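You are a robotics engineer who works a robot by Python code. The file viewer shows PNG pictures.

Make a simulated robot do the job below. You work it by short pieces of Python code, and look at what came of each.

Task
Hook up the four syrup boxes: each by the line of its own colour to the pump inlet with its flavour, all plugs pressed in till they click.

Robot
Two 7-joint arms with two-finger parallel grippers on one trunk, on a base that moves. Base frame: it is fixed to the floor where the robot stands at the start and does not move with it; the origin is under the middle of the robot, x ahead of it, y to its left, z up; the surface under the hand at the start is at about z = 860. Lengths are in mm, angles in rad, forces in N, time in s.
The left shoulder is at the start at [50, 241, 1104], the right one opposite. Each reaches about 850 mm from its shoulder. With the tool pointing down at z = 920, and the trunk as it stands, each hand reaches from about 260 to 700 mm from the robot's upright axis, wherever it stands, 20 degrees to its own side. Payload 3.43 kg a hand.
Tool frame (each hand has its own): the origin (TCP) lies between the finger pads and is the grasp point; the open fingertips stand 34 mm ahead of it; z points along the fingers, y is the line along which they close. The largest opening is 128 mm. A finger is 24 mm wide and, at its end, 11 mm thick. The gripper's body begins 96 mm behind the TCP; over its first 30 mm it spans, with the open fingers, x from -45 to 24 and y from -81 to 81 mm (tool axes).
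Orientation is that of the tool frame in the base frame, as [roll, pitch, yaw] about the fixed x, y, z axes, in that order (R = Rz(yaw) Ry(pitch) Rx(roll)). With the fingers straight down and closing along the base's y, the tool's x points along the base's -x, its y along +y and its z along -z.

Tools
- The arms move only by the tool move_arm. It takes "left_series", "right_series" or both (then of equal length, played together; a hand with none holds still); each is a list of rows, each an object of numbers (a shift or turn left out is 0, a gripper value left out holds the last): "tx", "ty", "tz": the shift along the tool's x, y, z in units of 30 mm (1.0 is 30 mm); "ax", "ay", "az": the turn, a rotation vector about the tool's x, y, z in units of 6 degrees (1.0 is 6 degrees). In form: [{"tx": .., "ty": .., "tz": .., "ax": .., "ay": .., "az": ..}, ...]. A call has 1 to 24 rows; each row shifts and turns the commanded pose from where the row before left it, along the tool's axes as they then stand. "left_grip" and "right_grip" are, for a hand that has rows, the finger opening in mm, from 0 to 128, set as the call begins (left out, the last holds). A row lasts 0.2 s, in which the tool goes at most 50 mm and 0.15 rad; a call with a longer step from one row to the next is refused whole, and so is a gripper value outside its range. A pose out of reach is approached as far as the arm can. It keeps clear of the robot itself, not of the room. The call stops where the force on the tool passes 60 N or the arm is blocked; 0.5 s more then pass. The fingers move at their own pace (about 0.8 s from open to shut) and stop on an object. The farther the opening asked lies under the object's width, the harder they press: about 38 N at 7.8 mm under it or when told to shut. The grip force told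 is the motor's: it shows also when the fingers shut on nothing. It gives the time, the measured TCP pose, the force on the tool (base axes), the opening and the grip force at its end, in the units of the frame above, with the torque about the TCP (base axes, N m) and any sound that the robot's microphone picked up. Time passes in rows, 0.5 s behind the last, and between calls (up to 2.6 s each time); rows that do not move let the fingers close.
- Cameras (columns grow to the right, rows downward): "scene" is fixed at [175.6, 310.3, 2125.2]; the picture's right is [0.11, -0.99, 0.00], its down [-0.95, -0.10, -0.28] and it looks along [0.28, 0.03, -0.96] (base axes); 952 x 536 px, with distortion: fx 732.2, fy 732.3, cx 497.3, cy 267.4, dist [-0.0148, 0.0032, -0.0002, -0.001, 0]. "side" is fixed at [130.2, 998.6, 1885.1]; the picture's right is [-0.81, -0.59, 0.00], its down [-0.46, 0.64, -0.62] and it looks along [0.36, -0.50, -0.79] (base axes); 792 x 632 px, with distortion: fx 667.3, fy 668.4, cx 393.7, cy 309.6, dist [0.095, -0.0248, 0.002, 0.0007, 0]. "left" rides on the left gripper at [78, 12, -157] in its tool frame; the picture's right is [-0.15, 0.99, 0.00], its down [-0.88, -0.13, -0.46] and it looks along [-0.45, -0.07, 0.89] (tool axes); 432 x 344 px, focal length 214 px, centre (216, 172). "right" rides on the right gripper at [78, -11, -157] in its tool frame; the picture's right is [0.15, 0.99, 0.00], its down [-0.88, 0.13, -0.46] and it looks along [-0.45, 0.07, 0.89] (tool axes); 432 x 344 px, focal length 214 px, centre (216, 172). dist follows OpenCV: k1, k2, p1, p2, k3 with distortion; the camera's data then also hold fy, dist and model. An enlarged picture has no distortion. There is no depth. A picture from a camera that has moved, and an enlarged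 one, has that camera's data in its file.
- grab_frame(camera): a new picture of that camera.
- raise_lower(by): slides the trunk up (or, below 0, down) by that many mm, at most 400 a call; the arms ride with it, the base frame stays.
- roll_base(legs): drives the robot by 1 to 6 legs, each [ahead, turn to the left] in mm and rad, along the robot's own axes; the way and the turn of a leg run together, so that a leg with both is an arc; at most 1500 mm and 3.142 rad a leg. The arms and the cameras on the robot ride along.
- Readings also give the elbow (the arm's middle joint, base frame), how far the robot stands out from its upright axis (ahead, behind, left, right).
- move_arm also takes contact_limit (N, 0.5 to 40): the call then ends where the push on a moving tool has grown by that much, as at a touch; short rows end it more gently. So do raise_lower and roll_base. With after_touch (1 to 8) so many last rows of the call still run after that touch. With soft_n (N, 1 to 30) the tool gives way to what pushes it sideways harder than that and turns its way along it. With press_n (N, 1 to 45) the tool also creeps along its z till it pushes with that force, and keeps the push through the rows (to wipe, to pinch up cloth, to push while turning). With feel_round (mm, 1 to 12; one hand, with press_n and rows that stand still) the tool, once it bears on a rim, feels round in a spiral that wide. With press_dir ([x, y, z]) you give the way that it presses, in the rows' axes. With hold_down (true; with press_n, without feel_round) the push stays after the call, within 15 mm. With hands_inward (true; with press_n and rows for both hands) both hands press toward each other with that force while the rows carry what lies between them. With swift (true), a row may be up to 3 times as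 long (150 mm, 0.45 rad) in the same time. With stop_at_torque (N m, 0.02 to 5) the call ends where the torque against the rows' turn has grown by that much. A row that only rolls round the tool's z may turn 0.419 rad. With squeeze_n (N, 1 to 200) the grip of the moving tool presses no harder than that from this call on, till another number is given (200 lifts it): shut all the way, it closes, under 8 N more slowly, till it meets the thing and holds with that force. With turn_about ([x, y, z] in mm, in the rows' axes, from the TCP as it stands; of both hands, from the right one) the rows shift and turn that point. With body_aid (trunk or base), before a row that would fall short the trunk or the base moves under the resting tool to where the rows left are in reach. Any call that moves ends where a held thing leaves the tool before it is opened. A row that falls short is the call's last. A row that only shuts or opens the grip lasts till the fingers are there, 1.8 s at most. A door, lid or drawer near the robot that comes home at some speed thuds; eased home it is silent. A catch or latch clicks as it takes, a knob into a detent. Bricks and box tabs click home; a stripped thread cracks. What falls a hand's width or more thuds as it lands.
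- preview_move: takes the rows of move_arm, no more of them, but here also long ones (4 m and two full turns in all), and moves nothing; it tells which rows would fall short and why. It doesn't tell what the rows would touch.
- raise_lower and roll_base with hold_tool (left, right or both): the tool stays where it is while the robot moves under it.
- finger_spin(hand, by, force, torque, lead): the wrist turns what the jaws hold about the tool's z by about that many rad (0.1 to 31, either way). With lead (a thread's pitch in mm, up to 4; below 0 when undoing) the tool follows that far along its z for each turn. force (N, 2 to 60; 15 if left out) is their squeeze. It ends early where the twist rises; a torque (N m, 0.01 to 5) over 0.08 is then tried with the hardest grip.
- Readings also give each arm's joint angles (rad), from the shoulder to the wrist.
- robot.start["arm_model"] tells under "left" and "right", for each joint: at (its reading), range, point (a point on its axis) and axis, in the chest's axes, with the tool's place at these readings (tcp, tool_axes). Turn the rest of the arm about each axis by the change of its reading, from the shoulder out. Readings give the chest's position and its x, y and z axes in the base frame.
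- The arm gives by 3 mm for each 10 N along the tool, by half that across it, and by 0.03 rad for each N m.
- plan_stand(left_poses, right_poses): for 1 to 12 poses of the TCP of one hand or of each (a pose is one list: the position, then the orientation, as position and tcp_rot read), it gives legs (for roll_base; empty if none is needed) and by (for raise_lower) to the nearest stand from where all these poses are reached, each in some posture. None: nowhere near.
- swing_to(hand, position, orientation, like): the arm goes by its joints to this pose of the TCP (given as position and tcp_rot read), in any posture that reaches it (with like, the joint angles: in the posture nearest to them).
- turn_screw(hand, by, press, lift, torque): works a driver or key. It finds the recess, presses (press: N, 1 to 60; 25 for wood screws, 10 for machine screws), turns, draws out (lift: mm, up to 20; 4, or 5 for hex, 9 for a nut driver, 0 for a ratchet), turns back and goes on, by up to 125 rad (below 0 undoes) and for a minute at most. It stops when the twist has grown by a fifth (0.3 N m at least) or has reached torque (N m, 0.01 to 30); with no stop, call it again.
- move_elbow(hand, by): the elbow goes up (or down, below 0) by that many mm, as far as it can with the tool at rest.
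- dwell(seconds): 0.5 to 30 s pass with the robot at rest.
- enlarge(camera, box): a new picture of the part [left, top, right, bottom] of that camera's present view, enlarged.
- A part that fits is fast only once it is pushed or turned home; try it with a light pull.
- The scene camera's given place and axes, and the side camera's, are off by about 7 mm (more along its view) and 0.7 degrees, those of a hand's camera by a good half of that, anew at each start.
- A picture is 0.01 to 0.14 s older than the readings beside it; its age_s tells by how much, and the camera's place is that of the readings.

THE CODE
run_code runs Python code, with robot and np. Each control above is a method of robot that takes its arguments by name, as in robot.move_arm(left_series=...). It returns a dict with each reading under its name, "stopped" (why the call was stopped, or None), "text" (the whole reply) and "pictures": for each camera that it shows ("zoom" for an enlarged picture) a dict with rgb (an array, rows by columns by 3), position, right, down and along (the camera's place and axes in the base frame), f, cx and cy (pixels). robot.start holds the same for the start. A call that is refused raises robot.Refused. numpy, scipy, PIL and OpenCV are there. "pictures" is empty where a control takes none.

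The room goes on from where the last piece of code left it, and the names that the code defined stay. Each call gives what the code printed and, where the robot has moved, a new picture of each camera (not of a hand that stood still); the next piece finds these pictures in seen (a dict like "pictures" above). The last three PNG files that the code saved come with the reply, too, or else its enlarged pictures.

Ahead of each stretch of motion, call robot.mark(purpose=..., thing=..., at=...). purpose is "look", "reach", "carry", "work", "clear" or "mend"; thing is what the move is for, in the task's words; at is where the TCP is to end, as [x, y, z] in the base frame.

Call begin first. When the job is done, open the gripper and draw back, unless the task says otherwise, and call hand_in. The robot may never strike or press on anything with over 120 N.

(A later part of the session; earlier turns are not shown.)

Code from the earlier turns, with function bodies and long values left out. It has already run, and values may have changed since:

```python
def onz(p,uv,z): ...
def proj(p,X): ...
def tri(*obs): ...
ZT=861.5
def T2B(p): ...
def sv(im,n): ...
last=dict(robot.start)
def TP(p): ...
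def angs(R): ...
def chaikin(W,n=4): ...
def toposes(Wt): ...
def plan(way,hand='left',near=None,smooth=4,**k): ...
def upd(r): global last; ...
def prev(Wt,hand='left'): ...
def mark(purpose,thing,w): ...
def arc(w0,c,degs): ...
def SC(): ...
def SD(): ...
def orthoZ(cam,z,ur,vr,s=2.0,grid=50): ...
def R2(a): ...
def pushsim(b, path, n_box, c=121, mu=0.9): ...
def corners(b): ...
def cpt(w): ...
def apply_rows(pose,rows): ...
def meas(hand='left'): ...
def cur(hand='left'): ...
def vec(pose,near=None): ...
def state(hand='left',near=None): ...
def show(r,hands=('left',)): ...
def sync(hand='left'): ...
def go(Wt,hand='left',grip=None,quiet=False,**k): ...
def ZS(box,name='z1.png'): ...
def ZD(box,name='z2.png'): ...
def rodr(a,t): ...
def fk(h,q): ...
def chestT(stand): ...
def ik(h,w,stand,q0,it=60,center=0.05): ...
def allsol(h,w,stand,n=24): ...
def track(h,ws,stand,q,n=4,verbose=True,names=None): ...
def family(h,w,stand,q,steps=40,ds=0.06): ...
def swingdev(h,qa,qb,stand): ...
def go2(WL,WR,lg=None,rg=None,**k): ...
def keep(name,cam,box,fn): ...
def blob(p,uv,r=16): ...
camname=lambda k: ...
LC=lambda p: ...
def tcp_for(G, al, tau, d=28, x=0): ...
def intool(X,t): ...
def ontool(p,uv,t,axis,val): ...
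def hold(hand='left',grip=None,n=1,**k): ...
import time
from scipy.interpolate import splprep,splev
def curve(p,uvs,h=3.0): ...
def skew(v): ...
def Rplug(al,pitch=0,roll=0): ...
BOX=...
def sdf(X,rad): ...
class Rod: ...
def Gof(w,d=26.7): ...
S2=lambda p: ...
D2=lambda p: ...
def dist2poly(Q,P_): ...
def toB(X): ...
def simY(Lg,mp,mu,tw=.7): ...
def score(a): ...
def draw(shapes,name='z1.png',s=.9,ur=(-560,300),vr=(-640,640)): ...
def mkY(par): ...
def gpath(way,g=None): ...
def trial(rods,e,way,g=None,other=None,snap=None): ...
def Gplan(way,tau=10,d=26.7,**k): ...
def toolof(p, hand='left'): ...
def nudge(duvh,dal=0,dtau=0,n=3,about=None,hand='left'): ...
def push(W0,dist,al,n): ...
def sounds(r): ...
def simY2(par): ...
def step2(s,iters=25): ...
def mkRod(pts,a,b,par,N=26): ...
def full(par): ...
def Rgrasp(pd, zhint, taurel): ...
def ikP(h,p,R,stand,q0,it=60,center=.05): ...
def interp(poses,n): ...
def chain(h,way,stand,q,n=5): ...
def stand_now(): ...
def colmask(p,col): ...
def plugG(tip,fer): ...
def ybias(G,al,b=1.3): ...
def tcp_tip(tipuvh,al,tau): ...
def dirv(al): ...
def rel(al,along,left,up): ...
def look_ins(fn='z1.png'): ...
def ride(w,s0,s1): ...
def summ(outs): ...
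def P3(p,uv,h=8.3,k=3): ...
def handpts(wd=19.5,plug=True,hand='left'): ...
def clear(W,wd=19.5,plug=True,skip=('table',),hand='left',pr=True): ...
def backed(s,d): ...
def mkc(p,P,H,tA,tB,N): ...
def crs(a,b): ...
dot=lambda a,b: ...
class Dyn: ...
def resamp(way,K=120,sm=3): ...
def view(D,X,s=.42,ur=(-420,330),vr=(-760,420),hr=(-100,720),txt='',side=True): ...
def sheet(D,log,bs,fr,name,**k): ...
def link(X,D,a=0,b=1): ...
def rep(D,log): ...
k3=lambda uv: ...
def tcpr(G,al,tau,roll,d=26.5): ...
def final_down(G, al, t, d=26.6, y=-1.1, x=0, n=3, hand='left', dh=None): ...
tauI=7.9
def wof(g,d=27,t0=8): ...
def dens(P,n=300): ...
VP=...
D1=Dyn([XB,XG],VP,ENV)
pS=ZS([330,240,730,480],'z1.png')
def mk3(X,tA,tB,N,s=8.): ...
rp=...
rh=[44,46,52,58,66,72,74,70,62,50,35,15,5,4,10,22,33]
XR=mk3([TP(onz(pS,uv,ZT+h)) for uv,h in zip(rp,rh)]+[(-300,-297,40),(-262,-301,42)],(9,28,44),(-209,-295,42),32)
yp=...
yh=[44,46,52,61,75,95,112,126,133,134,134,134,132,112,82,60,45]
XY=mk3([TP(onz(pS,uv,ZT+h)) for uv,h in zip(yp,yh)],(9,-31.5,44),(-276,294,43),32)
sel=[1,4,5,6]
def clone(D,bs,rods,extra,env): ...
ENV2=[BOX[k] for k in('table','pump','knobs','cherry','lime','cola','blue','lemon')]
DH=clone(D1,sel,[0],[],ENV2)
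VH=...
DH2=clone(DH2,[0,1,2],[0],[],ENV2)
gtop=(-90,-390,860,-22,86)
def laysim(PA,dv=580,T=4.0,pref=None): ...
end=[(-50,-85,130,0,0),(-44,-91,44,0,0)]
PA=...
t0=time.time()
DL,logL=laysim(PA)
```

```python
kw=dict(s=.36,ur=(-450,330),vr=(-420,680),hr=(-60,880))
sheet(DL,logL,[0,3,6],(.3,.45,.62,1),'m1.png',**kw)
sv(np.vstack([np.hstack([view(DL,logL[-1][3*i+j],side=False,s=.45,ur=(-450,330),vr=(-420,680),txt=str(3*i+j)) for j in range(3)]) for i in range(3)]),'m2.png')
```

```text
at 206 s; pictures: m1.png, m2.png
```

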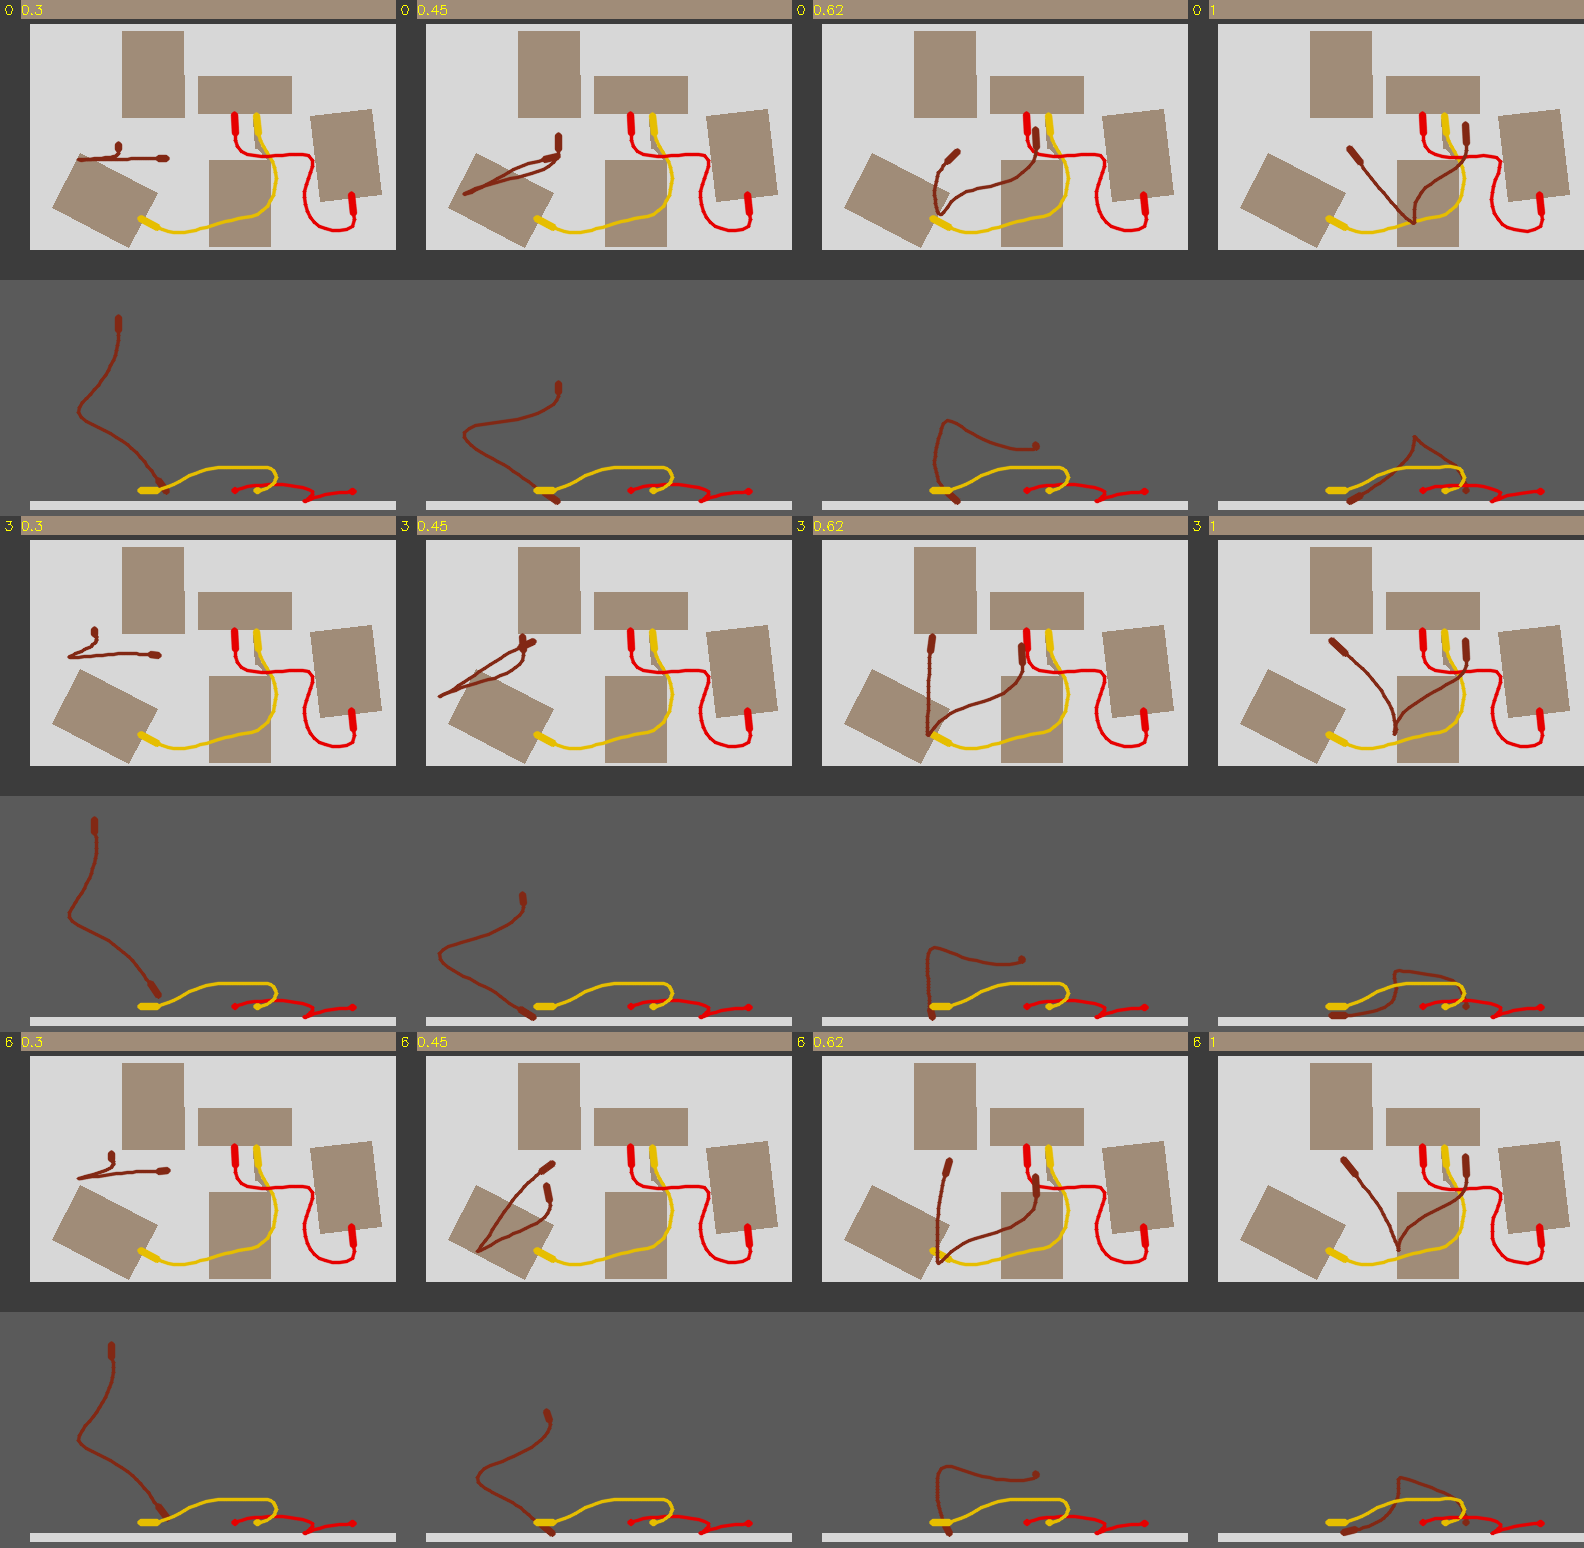

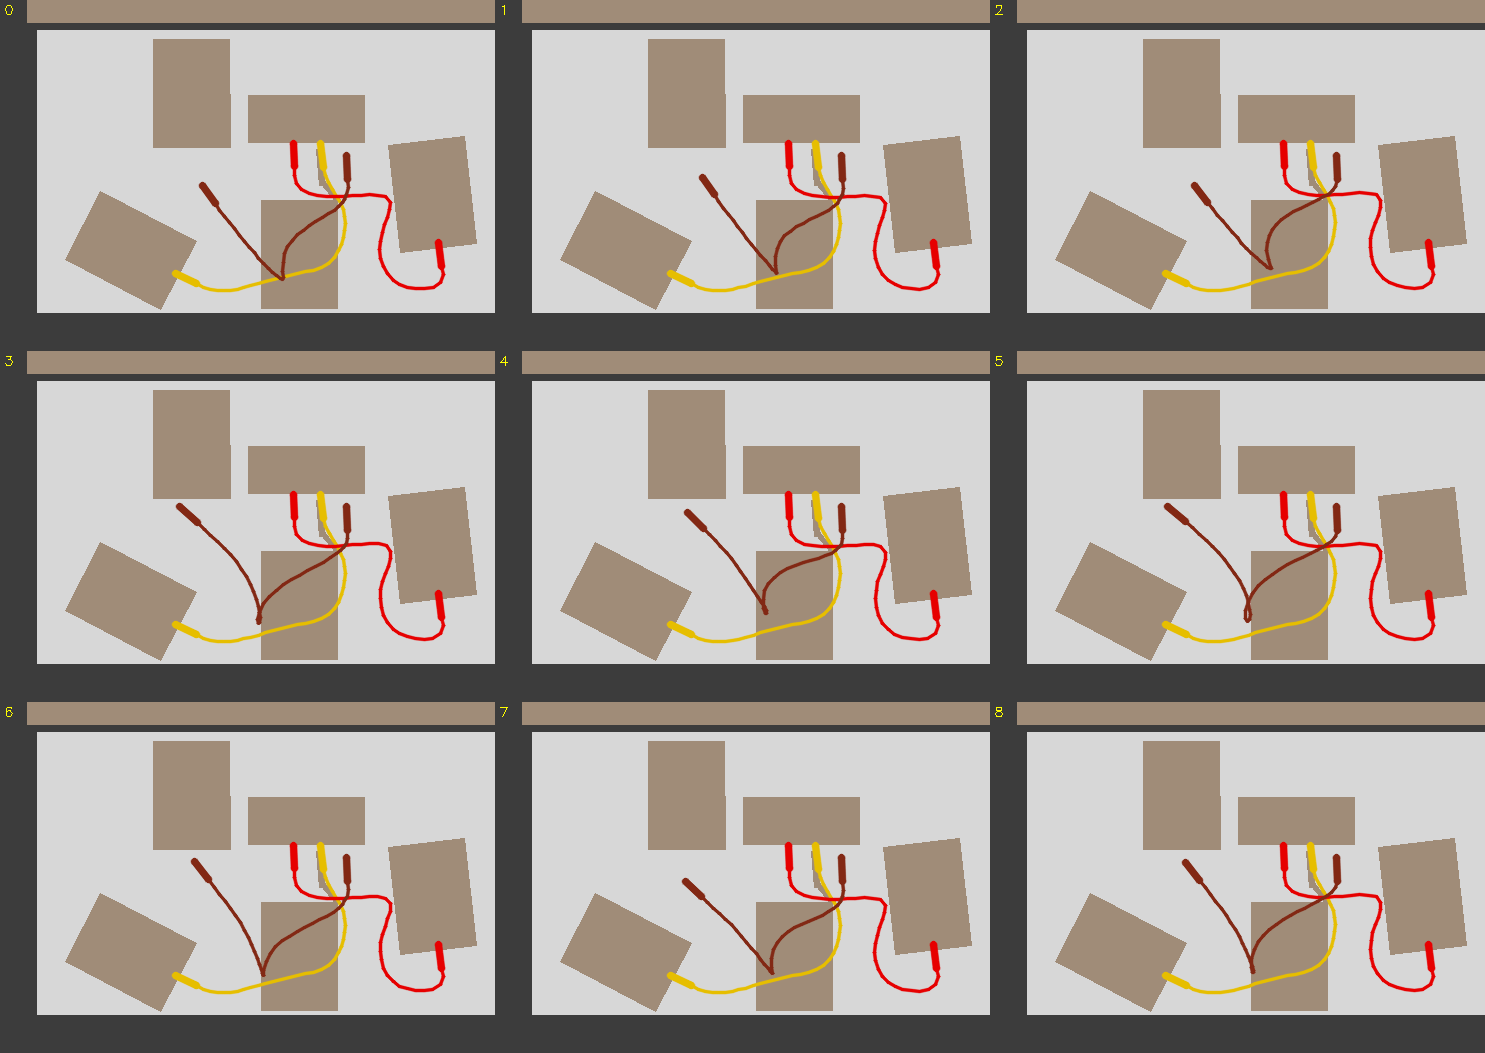

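```python
q0=np.array(last['left_joint angles']); s0=stand_now(); print(s0)
gtop=(-40,-390,858,-18,86)
for Dd in(560,620):
    s1=backed(s0,-Dd); wt=wof(gtop)
    ws=[state(),wt,ride(wt,s0,s1)]+[wof(g) for g in[(-35,330,790,-12,82),(-35,355,680,-8,72),(-45,280,500,-3,52),(-60,70,280,0,22),(-50,-85,130,0,2),(-44,-91,44,0,0),(-30,-91,200,0,10),(-60,230,200,40,10),(-60,240,10,45,0),(-40,253,43,0,0)]]
    print('D',Dd); track('left',ws,[s0,s0]+[s1]*11,q0,n=8)
```

```text
(-627, -168, np.float64(-88.4), 1203)
D 560
 [ -11.3 -448.9  785.5  -13.    89. ] [-627.  -168.   -88.4 1203. ] [0.13, 2.4, 0.63, 1.33, -2.29, 1.66, -2.3] err 0.0 mg 0.17 elbow [-184. -190.  578.]
 [ -65.6 -381.7  856.1  -18.    94. ] [-627.  -168.   -88.4 1203. ] [0.22, 2.47, 0.82, 1.26, -2.28, 1.68, -2.52] err 0.0 mg 0.1 elbow [-203. -166.  590.]
 [-81.3 178.1 856.1 -18.   94. ] [-642.6  391.8  -88.4 1203. ] [0.22, 2.47, 0.82, 1.26, -2.28, 1.68, -2.52] err 0.0 mg 0.1 elbow [-219.  394.  590.]
 [-61.4 335.6 790.  -12.   90. ] [-642.6  391.8  -88.4 1203. ] [0.76, 2.43, 0.46, 1.56, -2.12, 1.79, -2.6] err 0.0 mg 0.13 elbow [-210.  508.  528.]
 [-61.3 358.7 684.7  -8.   80. ] [-642.6  391.8  -88.4 1203. ] [1.03, 2.46, 0.19, 1.84, -1.96, 1.92, -2.44] err 0.0 mg 0.09 elbow [-214.  552.  484.]
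 [-68.4 281.2 513.5  -3.   60. ] [-642.6  391.8  -88.4 1203. ] [1.01, 2.48, -0.13, 2.16, -1.66, 1.96, -1.87] err 0.0 mg 0.05 elbow [-213.  549.  487.]
 [-73.5  70.  303.4   0.   30. ] [-642.6  391.8  -88.4 1203. ] [0.17, 2.21, -0.09, 1.91, -1.45, 1.58, -1.36] err 0.0 mg 0.36 elbow [-150.  367.  525.]
 [-54.7 -85.  156.6   0.   10. ] [-642.6  391.8  -88.4 1203. ] [-0.82, 2.22, 0.38, 1.16, -1.12, 1.27, -1.66] err 0.0 mg 0.33 elbow [-154.  201.  460.]
 [-47.8 -91.   70.7   0.    8. ] [-642.6  391.8  -88.4 1203. ] [-1.03, 2.27, 0.29, 1.07, -0.94, 1.06, -1.75] err 0.0 mg 0.12 elbow [-162.  169.  431.]
 [-38.3 -91.  225.7   0.   18. ] [-642.6  391.8  -88.4 1203. ] [-0.75, 2.26, 0.45, 1.13, -1.27, 1.41, -1.64] err 0.0 mg 0.31 elbow [-161.  204.  478.]
 [-66.4 224.6 225.7  40.   18. ] [-642.6  391.8  -88.4 1203. ] [0.74, 2.27, -0.79, 2.08, -1.35, 1.59, -0.92] err 0.0 mg 0.29 elbow [-158.  474.  491.]
 [-62.7 237.3  36.7  45.    8. ] [-642.6  391.8  -88.4 1203. ] [0.81, 2.11, -1.41, 2.06, -1.58, 1.04, -0.81] err 0.0 mg 0.45 elbow [-127.  457.  443.]
 [-43.8 253.   69.7   0.    8. ] [-642.6  391.8  -88.4 1203. ] [0.92, 2.27, -1.46, 2.09, -1.55, 1.0, -1.71] err 0.0 mg 0.3 elbow [-154.  501.  455.]
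D 620
 [ -11.3 -448.9  785.5  -13.    89. ] [-627.  -168.   -88.4 1203. ] [0.13, 2.4, 0.63, 1.33, -2.29, 1.66, -2.3] err 0.0 mg 0.17 elbow [-184. -190.  578.]
 [ -65.6 -381.7  856.1  -18.    94. ] [-627.  -168.   -88.4 1203. ] [0.22, 2.47, 0.82, 1.26, -2.28, 1.68, -2.52] err 0.0 mg 0.1 elbow [-203. -166.  590.]
 [-82.9 238.1 856.1 -18.   94. ] [-644.3  451.8  -88.4 1203. ] [0.22, 2.47, 0.82, 1.26, -2.28, 1.68, -2.52] err 0.0 mg 0.1 elbow [-221.  454.  590.]
 [-61.4 335.6 790.  -12.   90. ] [-644.3  451.8  -88.4 1203. ] [0.62, 2.42, 0.48, 1.56, -2.16, 1.78, -2.48] err 0.0 mg 0.15 elbow [-208.  539.  546.]
 [-61.3 358.7 684.7  -8.   80. ] [-644.3  451.8  -88.4 1203. ] [0.87, 2.44, 0.21, 1.85, -1.97, 1.9, -2.29] err 0.0 mg 0.11 elbow [-211.  585.  511.]
 [-68.4 281.2 513.5  -3.   60. ] [-644.3  451.8  -88.4 1203. ] [0.77, 2.44, -0.06, 2.1, -1.66, 1.91, -1.74] err 0.0 mg 0.1 elbow [-206.  565.  525.]
 [-73.5  70.  303.4   0.   30. ] [-644.3  451.8  -88.4 1203. ] [-0.15, 2.21, 0.17, 1.7, -1.46, 1.58, -1.37] err 0.0 mg 0.35 elbow [-154.  368.  524.]
 [-54.7 -85.  156.6   0.   10. ] [-644.3  451.8  -88.4 1203. ] [-1.1, 2.41, 0.49, 0.75, -0.95, 1.33, -1.83] err 0.0 mg 0.05 elbow [-195.  196.  432.]
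 [-47.8 -91.   70.7   0.    8. ] [-644.3  451.8  -88.4 1203. ] [-1.15, 2.48, 0.27, 0.65, -0.61, 1.16, -1.95] err 99.1 mg 0.0 elbow [-208.  180.  424.]
 [-38.3 -91.  225.7   0.   18. ] [-644.3  451.8  -88.4 1203. ] [-1.04, 2.44, 0.59, 0.69, -1.16, 1.45, -1.81] err 0.0 mg 0.11 elbow [-204.  195.  450.]
 [-66.4 224.6 225.7  40.   18. ] [-644.3  451.8  -88.4 1203. ] [0.42, 2.2, -0.55, 1.94, -1.29, 1.54, -0.87] err 0.0 mg 0.36 elbow [-147.  472.  507.]
 [-62.7 237.3  36.7  45.    8. ] [-644.3  451.8  -88.4 1203. ] [0.49, 1.99, -1.08, 1.94, -1.49, 1.05, -0.75] err 0.0 mg 0.57 elbow [-112.  459.  442.]
 [-43.8 253.   69.7   0.    8. ] [-644.3  451.8  -88.4 1203. ] [0.7, 2.12, -1.23, 2.0, -1.5, 1.0, -1.62] err 0.0 mg 0.44 elbow [-131.  505.  458.]
at 206 s; pictures: none, as the robot has not moved
```

```python
lay=[(-35,325,790,-12,82),(-35,352,680,-8,72),(-45,280,500,-3,52),(-60,70,280,0,22),(-50,-85,130,0,2),(-44,-91,44,0,0)]
after=[(-30,-91,190,0,10),(-60,230,200,40,10),(-60,240,10,45,0),(-40,253,43,0,0)]
for Dd in(480,520,560):
    s1=backed(s0,-Dd); ws=[wof(gtop)]+[ride(wof(g),s1,s0) for g in lay+after]; ws=[ws[0]]+[x for a,b in zip(ws,ws[1:]) for x in((a+b)/2,b)]
    print(Dd,prev(np.array(ws)))
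```

```text
480 every row is in reach
520 every row is in reach
560 every row is in reach
at 209 s; pictures: scene, side
```

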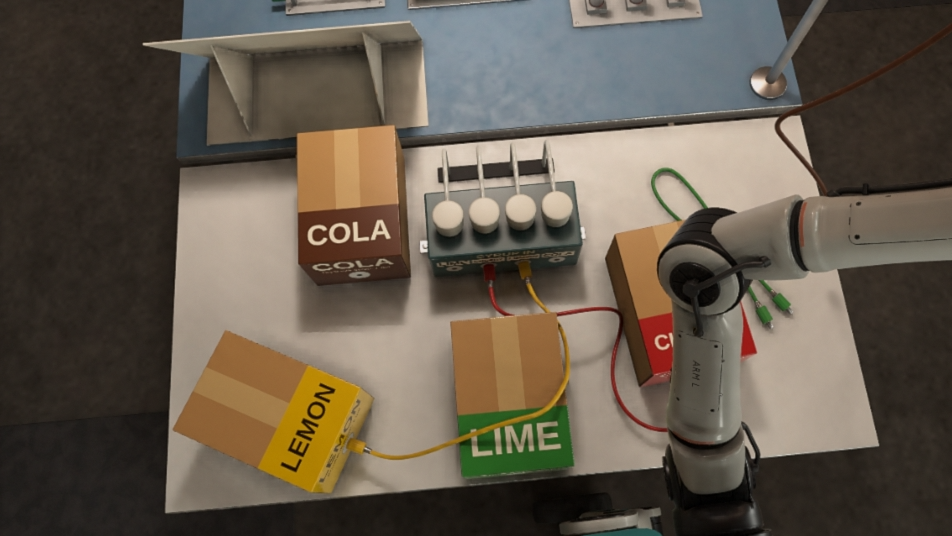

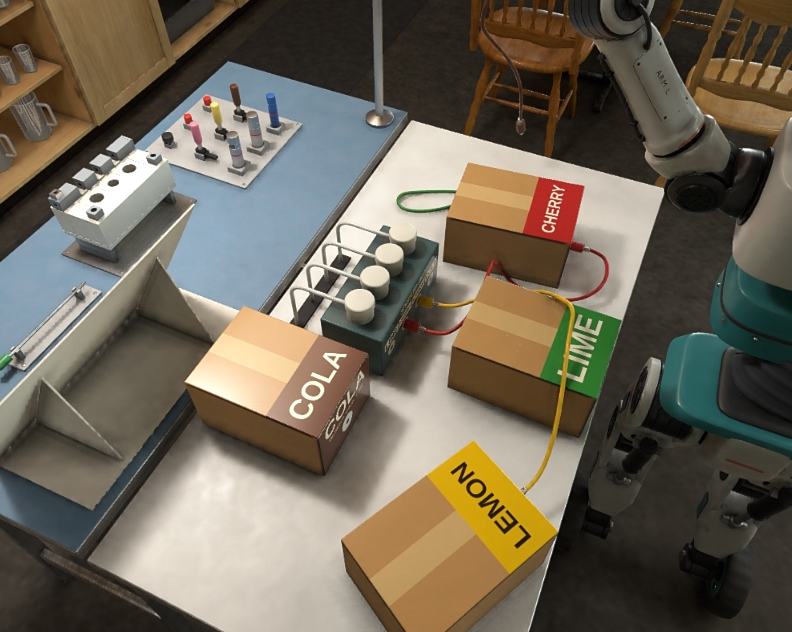

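```python
gtop=(-52,-395,858,-18,86)
mark('carry','brown line plug to the COLA inlet',tcp_tip((9,-91.5,44),0,tauI))
W=plan([wof(gtop)],n=10); r=go(W)
r=upd(robot.roll_base(legs=[[-530,0]],contact_limit=10)); sync('left'); sync('right'); show(r,('left',)); print(stand_now())
```

```text
left meas [ -77.1 -387.4  856.8  -17.9   93.9   -0.3] aim [ -77.6 -386.7  856.1  -18.    94.     0. ] F [-0.4 -0.  -1.3] T [0.0, 0.01, 0.0] w 17.2 gf 37.7 q [0.24, 2.52, 0.73, 1.26, -2.2, 1.66, -2.46]
t 212.6 stopped None {} base [-12.5, 64.3, -1.338] chest [-13.6, 63.2, 1203.7]
left meas [-93.9 143.9 857.1 -17.9  93.9  -0.3] aim [-93.9 143.9 857.1 -17.9  93.9  -0.3] F [ 0.3  1.2 -0.9] T [0.0, 0.02, -0.03] w 17.3 gf 38.0 q [0.24, 2.52, 0.73, 1.26, -2.2, 1.66, -2.46]
t 223.9 stopped None {} base [-138.9, 574.3, -1.336] chest [-136.4, 577.7, 1203.3]
(-643, 361, np.float64(-88.2), 1203)
at 224 s; pictures: scene, right, left, side
```

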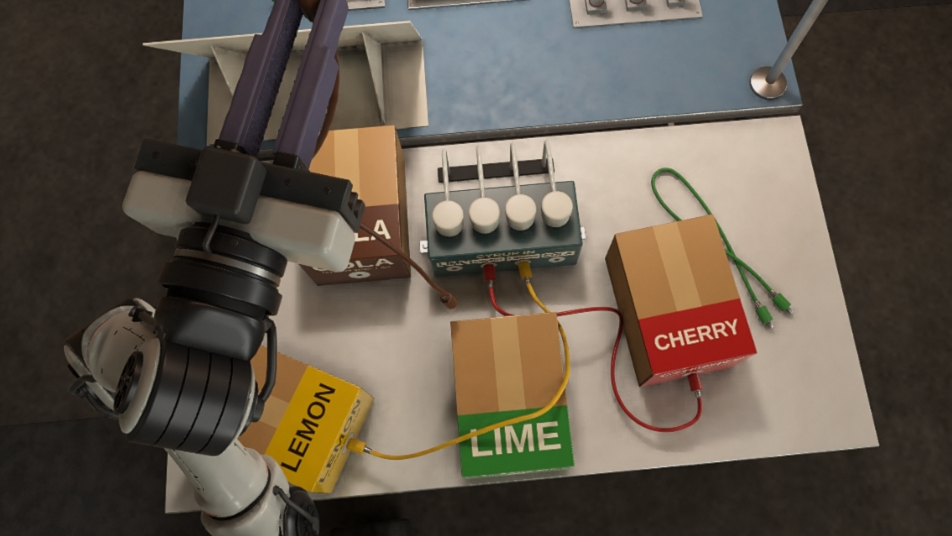

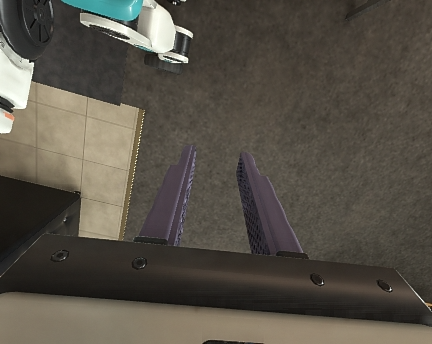

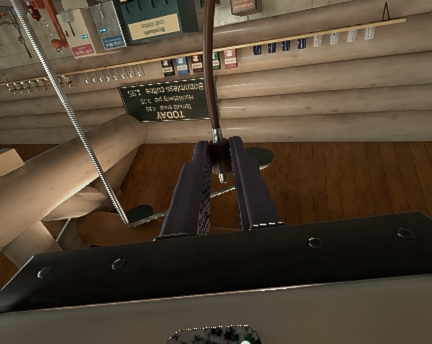

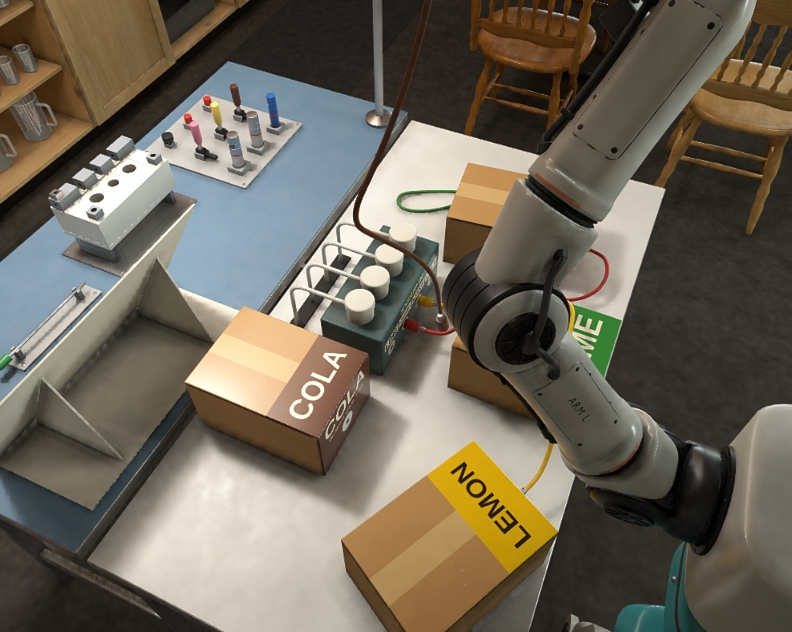

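```python
X,e=tri((SC(),(452,306)),(SD(),(442,331))); print(TP(X),e,Gof(state(),27))
W=plan([wof(g) for g in[(-58,320,830,-14,84),(-55,350,690,-8,73),(-55,285,500,-3,52)]],n=24); print(len(W),prev(W))
r=go(W)
```

```text
[-97.1  91.5 150.1] [0.9, 0.9] [-68.3 135.6 858.9 -17.9]
24 every row is in reach
left meas [-78.6 285.1 511.1  -3.   59.7   0. ] aim [-78.4 286.2 513.5  -3.   60.    0. ] F [ 0.2  0.7 -0.8] T [0.03, -0.02, -0.02] w 17.3 gf 37.7 q [1.12, 2.49, -0.12, 2.19, -1.64, 2.02, -1.95]
t 231.4 stopped None {} base [-138.9, 574.2, -1.336] chest [-135.6, 576.6, 1202.2]
at 231 s; pictures: scene, left, side
```

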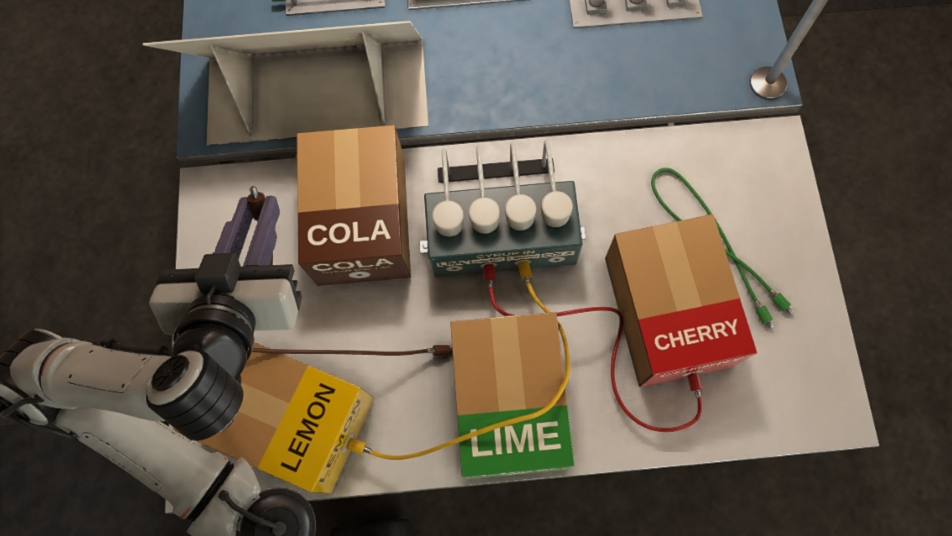

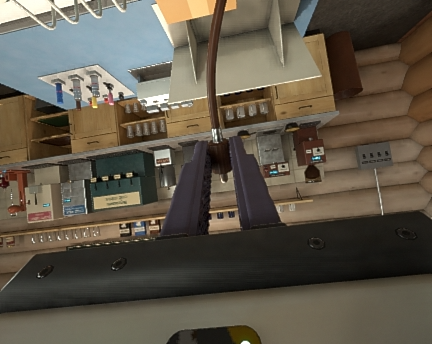

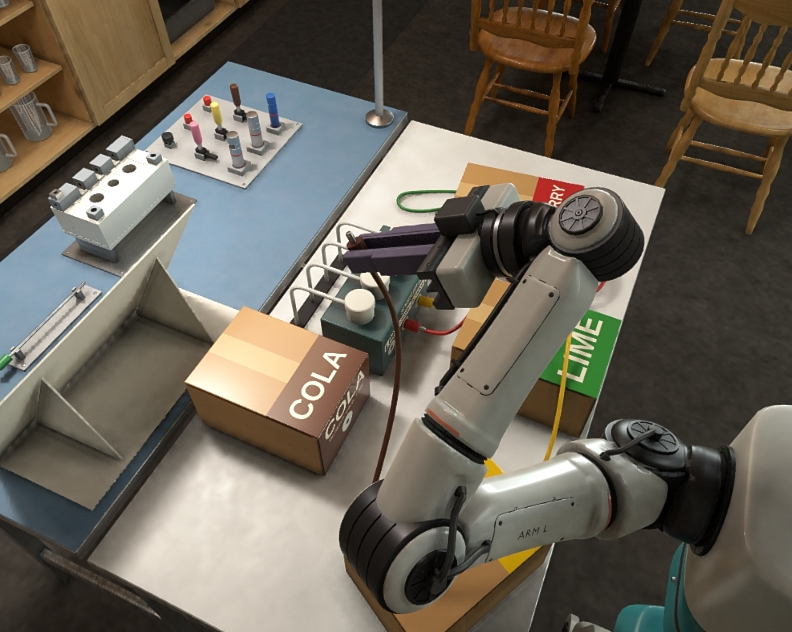

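```python
pS=ZS([220,290,480,420],'z1.png'); pD=ZD([330,220,490,500],'z2.png')
VH=[dict(Lg=Lg,tw=tw,mu=mu,muh=.6,mp=mp,rf=4.5,ky=ky) for Lg,tw,mu,mp,ky in[(200,1.5,.3,330,1),(200,3,.3,330,1),(220,1.5,.2,450,1),(200,3,.45,260,1),(210,1.5,.3,330,.012),(190,.8,.3,330,1)]]
DH2=clone(DH,[0]*6,[0],[],ENV2); DH2.pars=VH; DH2=clone(DH2,list(range(6)),[0],[],ENV2); DH2.dt=2.2e-4
DH2.run(1.0,{0:[resamp([(15,-455,785,-13,81),gtop])]*6}); DH2.run(1.0); DH2.x+=np.array([-16,530,0]); print(np.round(DH2.x[:,[18,36]]).tolist())
DH2.run(4.,{0:[resamp([(-68,135,858,-18,86),(-58,320,830,-14,84),(-55,350,690,-8,73),(-55,285,500,-3,52)])]*6}); DH2.run(.4)
for b in range(6): print(np.round(DH2.pose(DH2.pB[0])[b]),np.round(DH2.x[b,[6,12,18,24,30]]).astype(int).tolist())
```

```text
[[[-73.0, 243.0, 503.0], [-83.0, 68.0, 145.0]], [[-72.0, 242.0, 503.0], [-84.0, 68.0, 145.0]], [[-74.0, 251.0, 507.0], [-84.0, 70.0, 152.0]], [[-72.0, 246.0, 505.0], [-85.0, 50.0, 158.0]], [[-74.0, 250.0, 506.0], [-84.0, 57.0, 158.0]], [[-75.0, 235.0, 500.0], [-81.0, 78.0, 134.0]]]
[-36. 179.  15. -42. -32.] [[-122, 300, 393], [-177, 363, 300], [-240, 414, 210], [-194, 329, 142], [-115, 251, 86]]
[-49. 166.  15. -48. -32.] [[-120, 302, 392], [-166, 369, 298], [-220, 428, 207], [-185, 337, 141], [-118, 247, 86]]
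[-33. 156.  15. -44. -31.] [[-122, 298, 392], [-175, 355, 295], [-236, 401, 200], [-187, 313, 137], [-109, 232, 84]]
[-70. 220.  18. -42. -41.] [[-124, 307, 396], [-178, 384, 315], [-245, 450, 240], [-212, 364, 167], [-141, 286, 102]]
[-38. 168.  15. -43. -32.] [[-123, 299, 393], [-177, 360, 298], [-239, 409, 207], [-192, 322, 142], [-115, 242, 86]]
[-27. 204.  15. -32. -32.] [[-125, 299, 394], [-187, 356, 302], [-262, 398, 217], [-206, 322, 147], [-116, 261, 88]]
at 231 s; pictures: z1.png, z2.png
```

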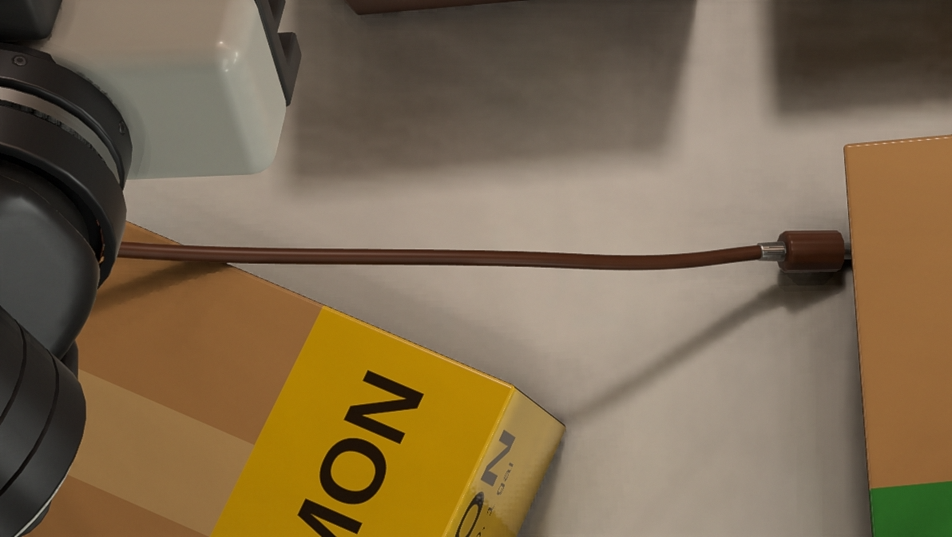

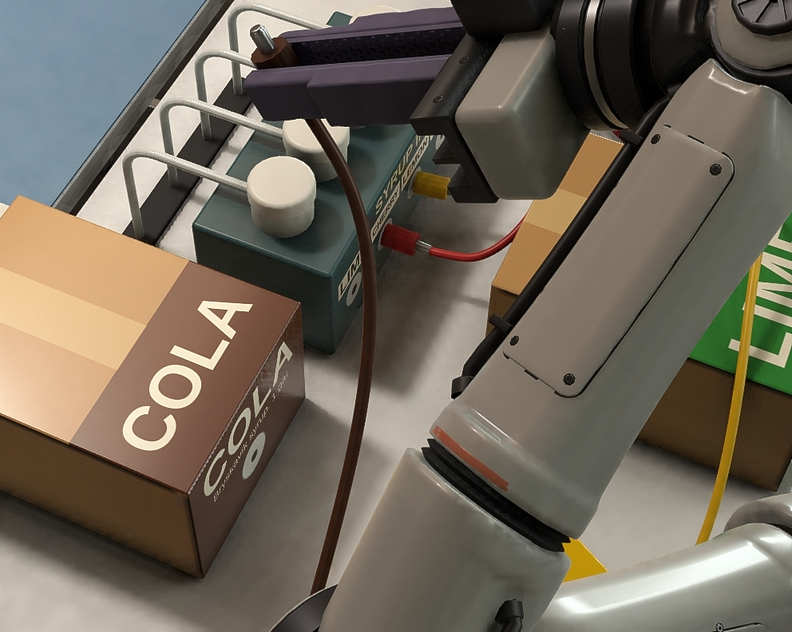

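```python
VT=[(200,1.5,.3,1,40,0),(200,1.5,.3,1,-40,0),(200,1.5,.3,1,-70,0),(200,1.5,.3,1,70,0),(220,1.5,.3,1,0,.3),(240,1.5,.3,1,0,.55),(280,1.5,.3,1,0,.75),(240,1.5,.2,1,0,.55)]
VH=[dict(Lg=a,tw=b,mu=c,muh=.6,mp=330,rf=4.5,ky=d) for a,b,c,d,_,_ in VT]; nb=len(VT)
DH3=clone(DH,[0]*nb,[0],[],ENV2); DH3.pars=VH; DH3=clone(DH3,list(range(nb)),[0],[],ENV2); DH3.dt=2.2e-4; kp=DH3.kap()
for b,v_ in enumerate(VT): DH3.k0[b,:12,0]+=np.radians(v_[4])/12; DH3.k0[b]+=(kp[b]-DH3.k0[b])*v_[5]
DH3.run(1.0,{0:[resamp([(15,-455,785,-13,81),gtop])]*nb}); DH3.run(1.0); DH3.x+=np.array([-16,530,0]); print(np.round(DH3.x[:,[18,36]]).tolist())
DH3.run(4.,{0:[resamp([(-68,135,858,-18,86),(-58,320,830,-14,84),(-55,350,690,-8,73),(-55,285,500,-3,52)])]*nb}); DH3.run(.4)
for b in range(nb): print(VT[b],np.round(DH3.pose(DH3.pB[0])[b]),np.round(DH3.x[b,[6,12,18,24,30]]).astype(int).tolist())
print('seen: tip',TP(onz(pS,(853,256),ZT+3)),'fer',TP(onz(pS,(760,252),ZT+26)),'edge',TP(onz(pS,(228,254),ZT+132)))
for b in range(nb):
    px=proj(pD,T2B(DH3.x[b,:20]+[0,0,ZT])); print(b,np.round(px[[4,7,10,13,16]]).astype(int).tolist())
```

```text
[[[-9.0, 216.0, 502.0], [-128.0, 87.0, 145.0]], [[-140.0, 224.0, 504.0], [-38.0, 82.0, 146.0]], [[-174.0, 184.0, 504.0], [-15.0, 111.0, 145.0]], [[21.0, 173.0, 501.0], [-147.0, 119.0, 144.0]], [[-73.0, 242.0, 503.0], [-80.0, 72.0, 143.0]], [[-73.0, 239.0, 502.0], [-77.0, 81.0, 138.0]], [[-71.0, 243.0, 504.0], [-72.0, 83.0, 140.0]], [[-73.0, 239.0, 502.0], [-77.0, 81.0, 138.0]]]
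(200, 1.5, 0.3, 1, 40, 0) [-151.  143.   16.  -87.  -33.] [[-110, 305, 389], [-118, 381, 291], [-136, 459, 201], [-160, 361, 141], [-155, 249, 87]]
(200, 1.5, 0.3, 1, -40, 0) [-21. 264.  16.  -9. -35.] [[-133, 292, 398], [-218, 329, 315], [-305, 349, 233], [-225, 308, 156], [-121, 283, 93]]
(200, 1.5, 0.3, 1, -70, 0) [-21. 309.  17.   4. -36.] [[-135, 286, 399], [-229, 300, 319], [-318, 304, 236], [-229, 300, 158], [-122, 303, 95]]
(200, 1.5, 0.3, 1, 70, 0) [-269.  155.   13. -127.  -25.] [[-100, 296, 384], [-76, 347, 273], [-48, 405, 170], [-126, 337, 112], [-199, 246, 70]]
(220, 1.5, 0.3, 1, 0, 0.3) [-43. 172.  15. -47. -32.] [[-123, 301, 393], [-175, 366, 301], [-228, 424, 209], [-184, 337, 141], [-114, 251, 86]]
(240, 1.5, 0.3, 1, 0, 0.55) [-45. 174.  15. -48. -32.] [[-124, 302, 394], [-175, 369, 303], [-223, 430, 210], [-181, 343, 142], [-115, 254, 85]]
(280, 1.5, 0.3, 1, 0, 0.75) [-50. 163.  16. -49. -33.] [[-125, 301, 395], [-178, 365, 303], [-223, 425, 208], [-182, 336, 141], [-118, 245, 87]]
(240, 1.5, 0.2, 1, 0, 0.55) [-45. 105.  14. -58. -28.] [[-120, 296, 391], [-163, 349, 287], [-199, 398, 181], [-159, 302, 123], [-103, 201, 75]]
seen: tip [-141.1  103.     3. ] fer [-139.9  145.    26. ] edge [-141.8  362.9  132. ]
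0 [[355, 214], [359, 323], [337, 431], [304, 538], [277, 648]]
1 [[375, 207], [431, 307], [488, 407], [553, 503], [623, 592]]
2 [[378, 203], [444, 294], [517, 380], [596, 458], [675, 529]]
3 [[351, 209], [346, 305], [310, 389], [259, 464], [206, 537]]
4 [[365, 212], [396, 321], [414, 435], [431, 550], [452, 663]]
5 [[366, 212], [397, 322], [414, 437], [428, 553], [443, 667]]
6 [[368, 211], [402, 320], [422, 434], [436, 549], [449, 662]]
7 [[365, 209], [395, 313], [410, 419], [418, 524], [427, 626]]
at 231 s; pictures: none, as the robot has not moved
```

```python
VH=[dict(Lg=200,tw=1.5,mu=.3,muh=.6,mp=330,rf=4.5),dict(Lg=215,tw=1.5,mu=.5,muh=.8,mp=330,rf=4.5,ky=.012)]
DS=clone(DH3,[0,0],[0],[],ENV2); DS.pars=VH; DS=clone(DS,[0,1],[0],[],ENV2); DS.k0[:,:12,0]-=np.radians(7)/12; gnow=(-55,285,500,-3,52)
DS.run(.8,{0:[resamp([gnow,gnow[:2]+(499,-3,52)])]*2}); print(np.round(DS.pose(DS.pB[0])))
end=[(-50,-85,130,0,0),(-44,-91,44,0,0)]
PA=[[(-60,70,280,0,22)]+end,[(-70,200,330,50,20),(-60,20,220,45,5)]+end,[(-200,170,350,25,25),(-130,-40,230,15,5)]+end,[(50,170,370,35,25),(0,-50,240,20,5)]+end,[(-50,250,300,80,10),(-50,40,230,80,0),(-60,-95,170,30,0)]+end]
def cont(DS,g0_,PA,T=3.6):
    nv=DS.B; D=clone(DS,list(range(nv))*len(PA),[0],[XR,XY],ENV2); D.cols=[(130,40,20),(230,0,0),(230,190,0)]
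    log=[]; D.run(T,{0:[resamp([g0_]+PA[b//nv]) for b in range(D.B)]},log); D.run(.4,log=log)
    for b in range(D.B): print(b,'Bf',np.round(D.pose(D.pB[0])[b]),'mid',np.round(D.x[b,[6,12,18,24]]).astype(int).tolist())
    return D,log
t0=time.time(); DL,logL=cont(DS,gnow,PA); print(time.time()-t0)
```

```text
[[-151.  139.   16.  -87.  -33.]
 [-151.  139.   16.  -87.  -34.]]
0 Bf [-150.  224.   17.   60.  -36.] mid [[-128, -72, 126], [-173, 17, 199], [-239, 37, 278], [-232, 46, 175]]
1 Bf [-135.  130.   20.   11.  -48.] mid [[-111, -31, 112], [-115, 49, 207], [-141, 65, 318], [-211, 55, 236]]
2 Bf [-120.  213.   15.   44.  -32.] mid [[-129, -72, 126], [-172, 18, 199], [-241, 48, 275], [-241, 58, 171]]
3 Bf [-140.  117.   17.    3.  -37.] mid [[-108, -15, 97], [-117, 59, 197], [-152, 85, 306], [-232, 79, 229]]
4 Bf [-125.  217.   16.   47.  -33.] mid [[-128, -72, 126], [-171, 18, 199], [-240, 47, 276], [-240, 57, 171]]
5 Bf [-121.  122.   17.    4.  -38.] mid [[-110, -23, 105], [-120, 51, 205], [-163, 69, 311], [-229, 68, 223]]
6 Bf [-201.  201.   20.   88.  -47.] mid [[-128, -72, 126], [-176, 10, 205], [-224, 10, 295], [-208, 18, 194]]
7 Bf [-209.  171.   22.  102.  -55.] mid [[-111, -41, 119], [-111, 44, 209], [-117, 45, 318], [-167, 28, 226]]
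8 Bf [-191.  238.   17.   85.  -36.] mid [[-128, -72, 126], [-173, 20, 195], [-230, 37, 277], [-215, 43, 176]]
9 Bf [-120.  117.   14.    2.  -28.] mid [[-107, -16, 96], [-124, 58, 195], [-176, 88, 297], [-245, 87, 209]]
91.27116680145264
at 231 s; pictures: none, as the robot has not moved
```

```python
sheet(DL,logL,[0,2,8],(.3,.45,.62,1),'m1.png',s=.36,ur=(-450,330),vr=(-420,680),hr=(-60,560))
```

```text
at 231 s; pictures: m1.png
```

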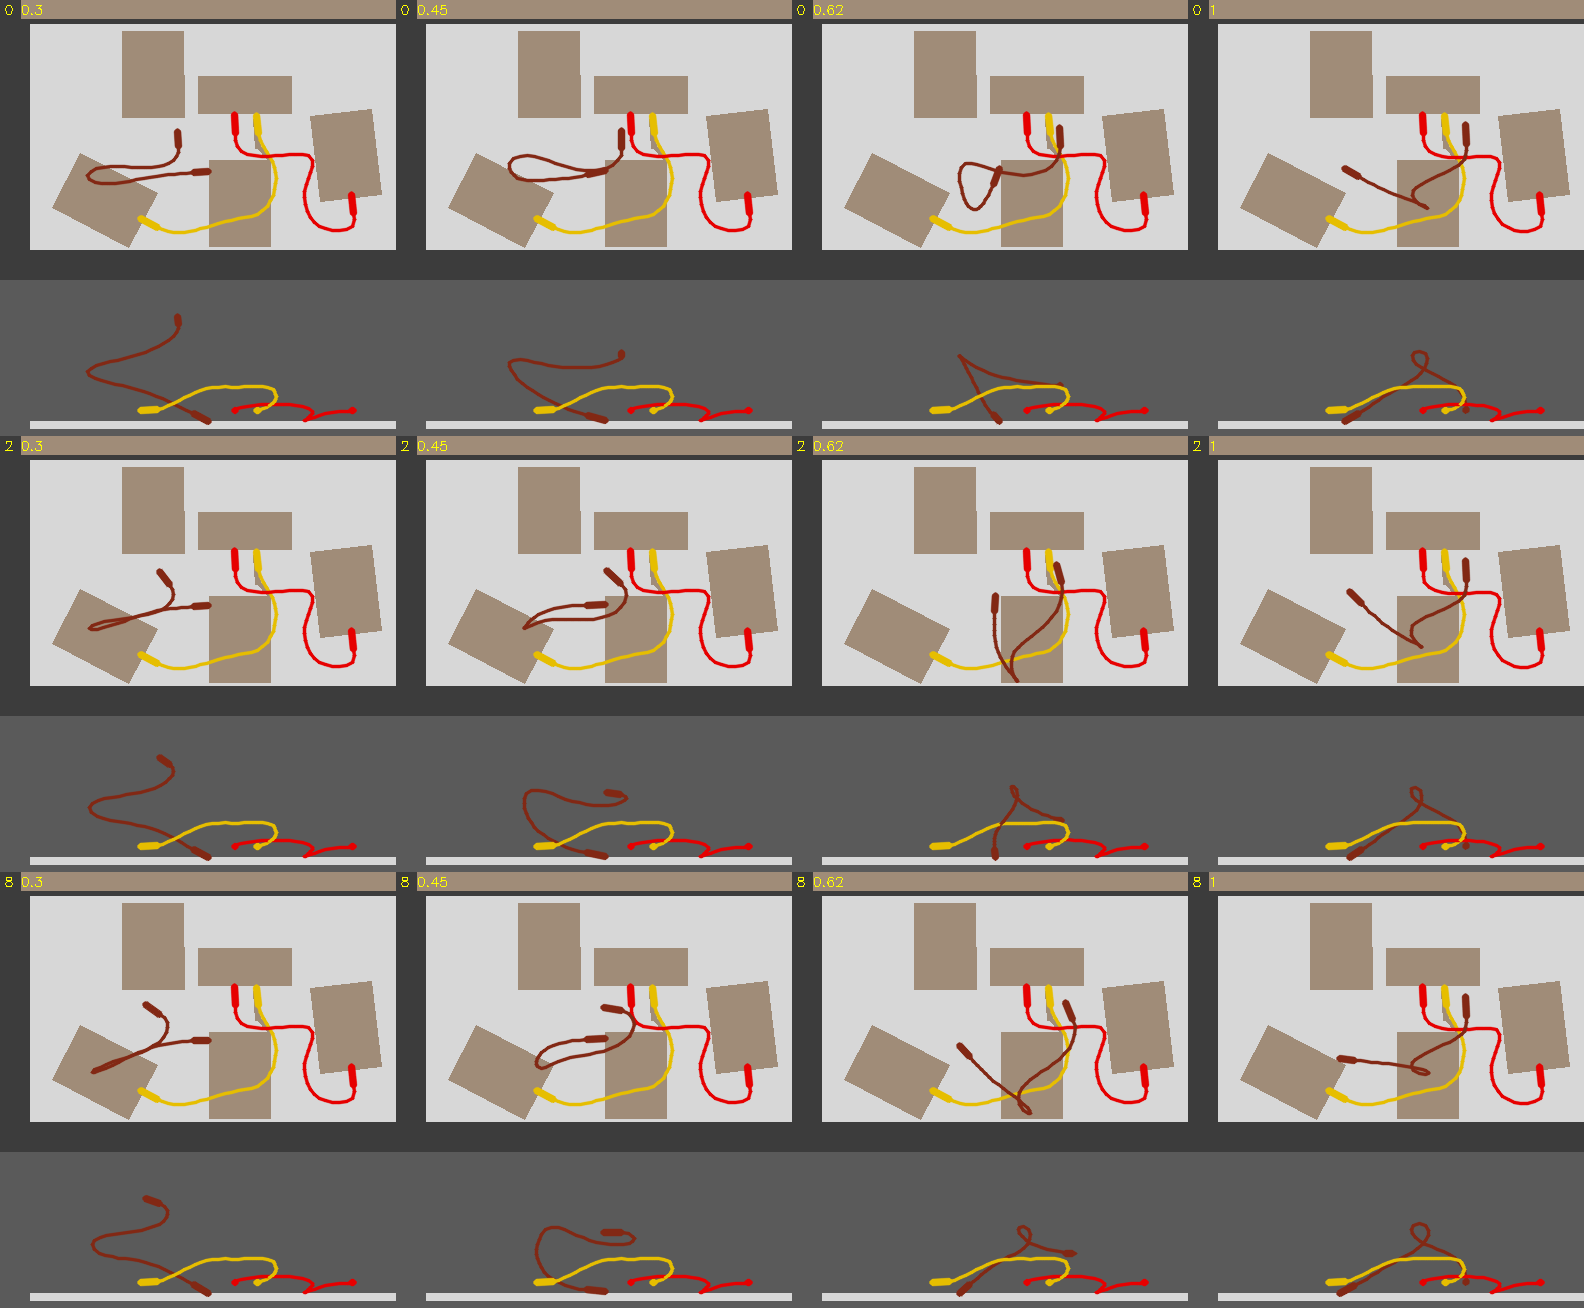

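```python
endP=[(-50,253,100,0,0),(-42,253,43,0,0)]
PA=[[(-60,255,250,0,15)]+endP,[(-70,230,300,55,15),(-60,240,150,40,0)]+endP,[(30,200,380,45,25),(0,210,200,50,0)]+endP,[(0,330,430,50,25),(-20,300,200,70,0),(-50,260,150,25,0)]+endP,[(-20,100,350,50,20),(-50,120,200,40,0),(-55,230,150,10,0)]+endP]
t0=time.time(); DP,logP=cont(DS,gnow,PA,T=3.2); print(time.time()-t0)
```

```text
0 Bf [-18. 215.  12. -40. -19.] mid [[-139, 289, 92], [-166, 392, 153], [-238, 402, 226], [-184, 332, 151]]
1 Bf [-30. 221.  12. -57. -21.] mid [[-137, 298, 86], [-126, 405, 146], [-170, 472, 215], [-158, 384, 150]]
2 Bf [-56. 189.  10.  -1. -11.] mid [[-170, 238, 47], [-293, 257, 58], [-399, 232, 87], [-298, 186, 80]]
3 Bf [-73. 217.  13.   9. -26.] mid [[-157, 258, 92], [-253, 281, 169], [-351, 247, 219], [-283, 193, 148]]
4 Bf [-61. 205.  12.   6. -23.] mid [[-157, 255, 93], [-256, 271, 166], [-357, 230, 202], [-281, 183, 133]]
5 Bf [-76. 194.  13. -18. -26.] mid [[-149, 283, 90], [-225, 332, 173], [-328, 327, 223], [-278, 257, 149]]
6 Bf [-64. 142.  10. -13. -12.] mid [[-170, 238, 47], [-292, 258, 58], [-399, 237, 89], [-302, 182, 82]]
7 Bf [-55. 161.  11.  -7. -13.] mid [[-170, 239, 47], [-293, 254, 58], [-397, 225, 91], [-295, 178, 84]]
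8 Bf [-53. 187.  12. -47. -19.] mid [[-143, 284, 93], [-186, 377, 161], [-261, 377, 235], [-202, 310, 162]]
9 Bf [-65. 204.  15. -61. -32.] mid [[-123, 327, 70], [-136, 415, 157], [-211, 457, 226], [-188, 369, 159]]
58.90295672416687
at 231 s; pictures: none, as the robot has not moved
```

```python
sv(np.vstack([np.hstack([view(DP,logP[-1][2*i+j],s=.3,ur=(-480,300),vr=(-350,680),hr=(-40,400),txt=str(2*i+j)) for i in range(5)]) for j in range(2)]),'m2.png')
```

```text
at 231 s; pictures: m2.png
```

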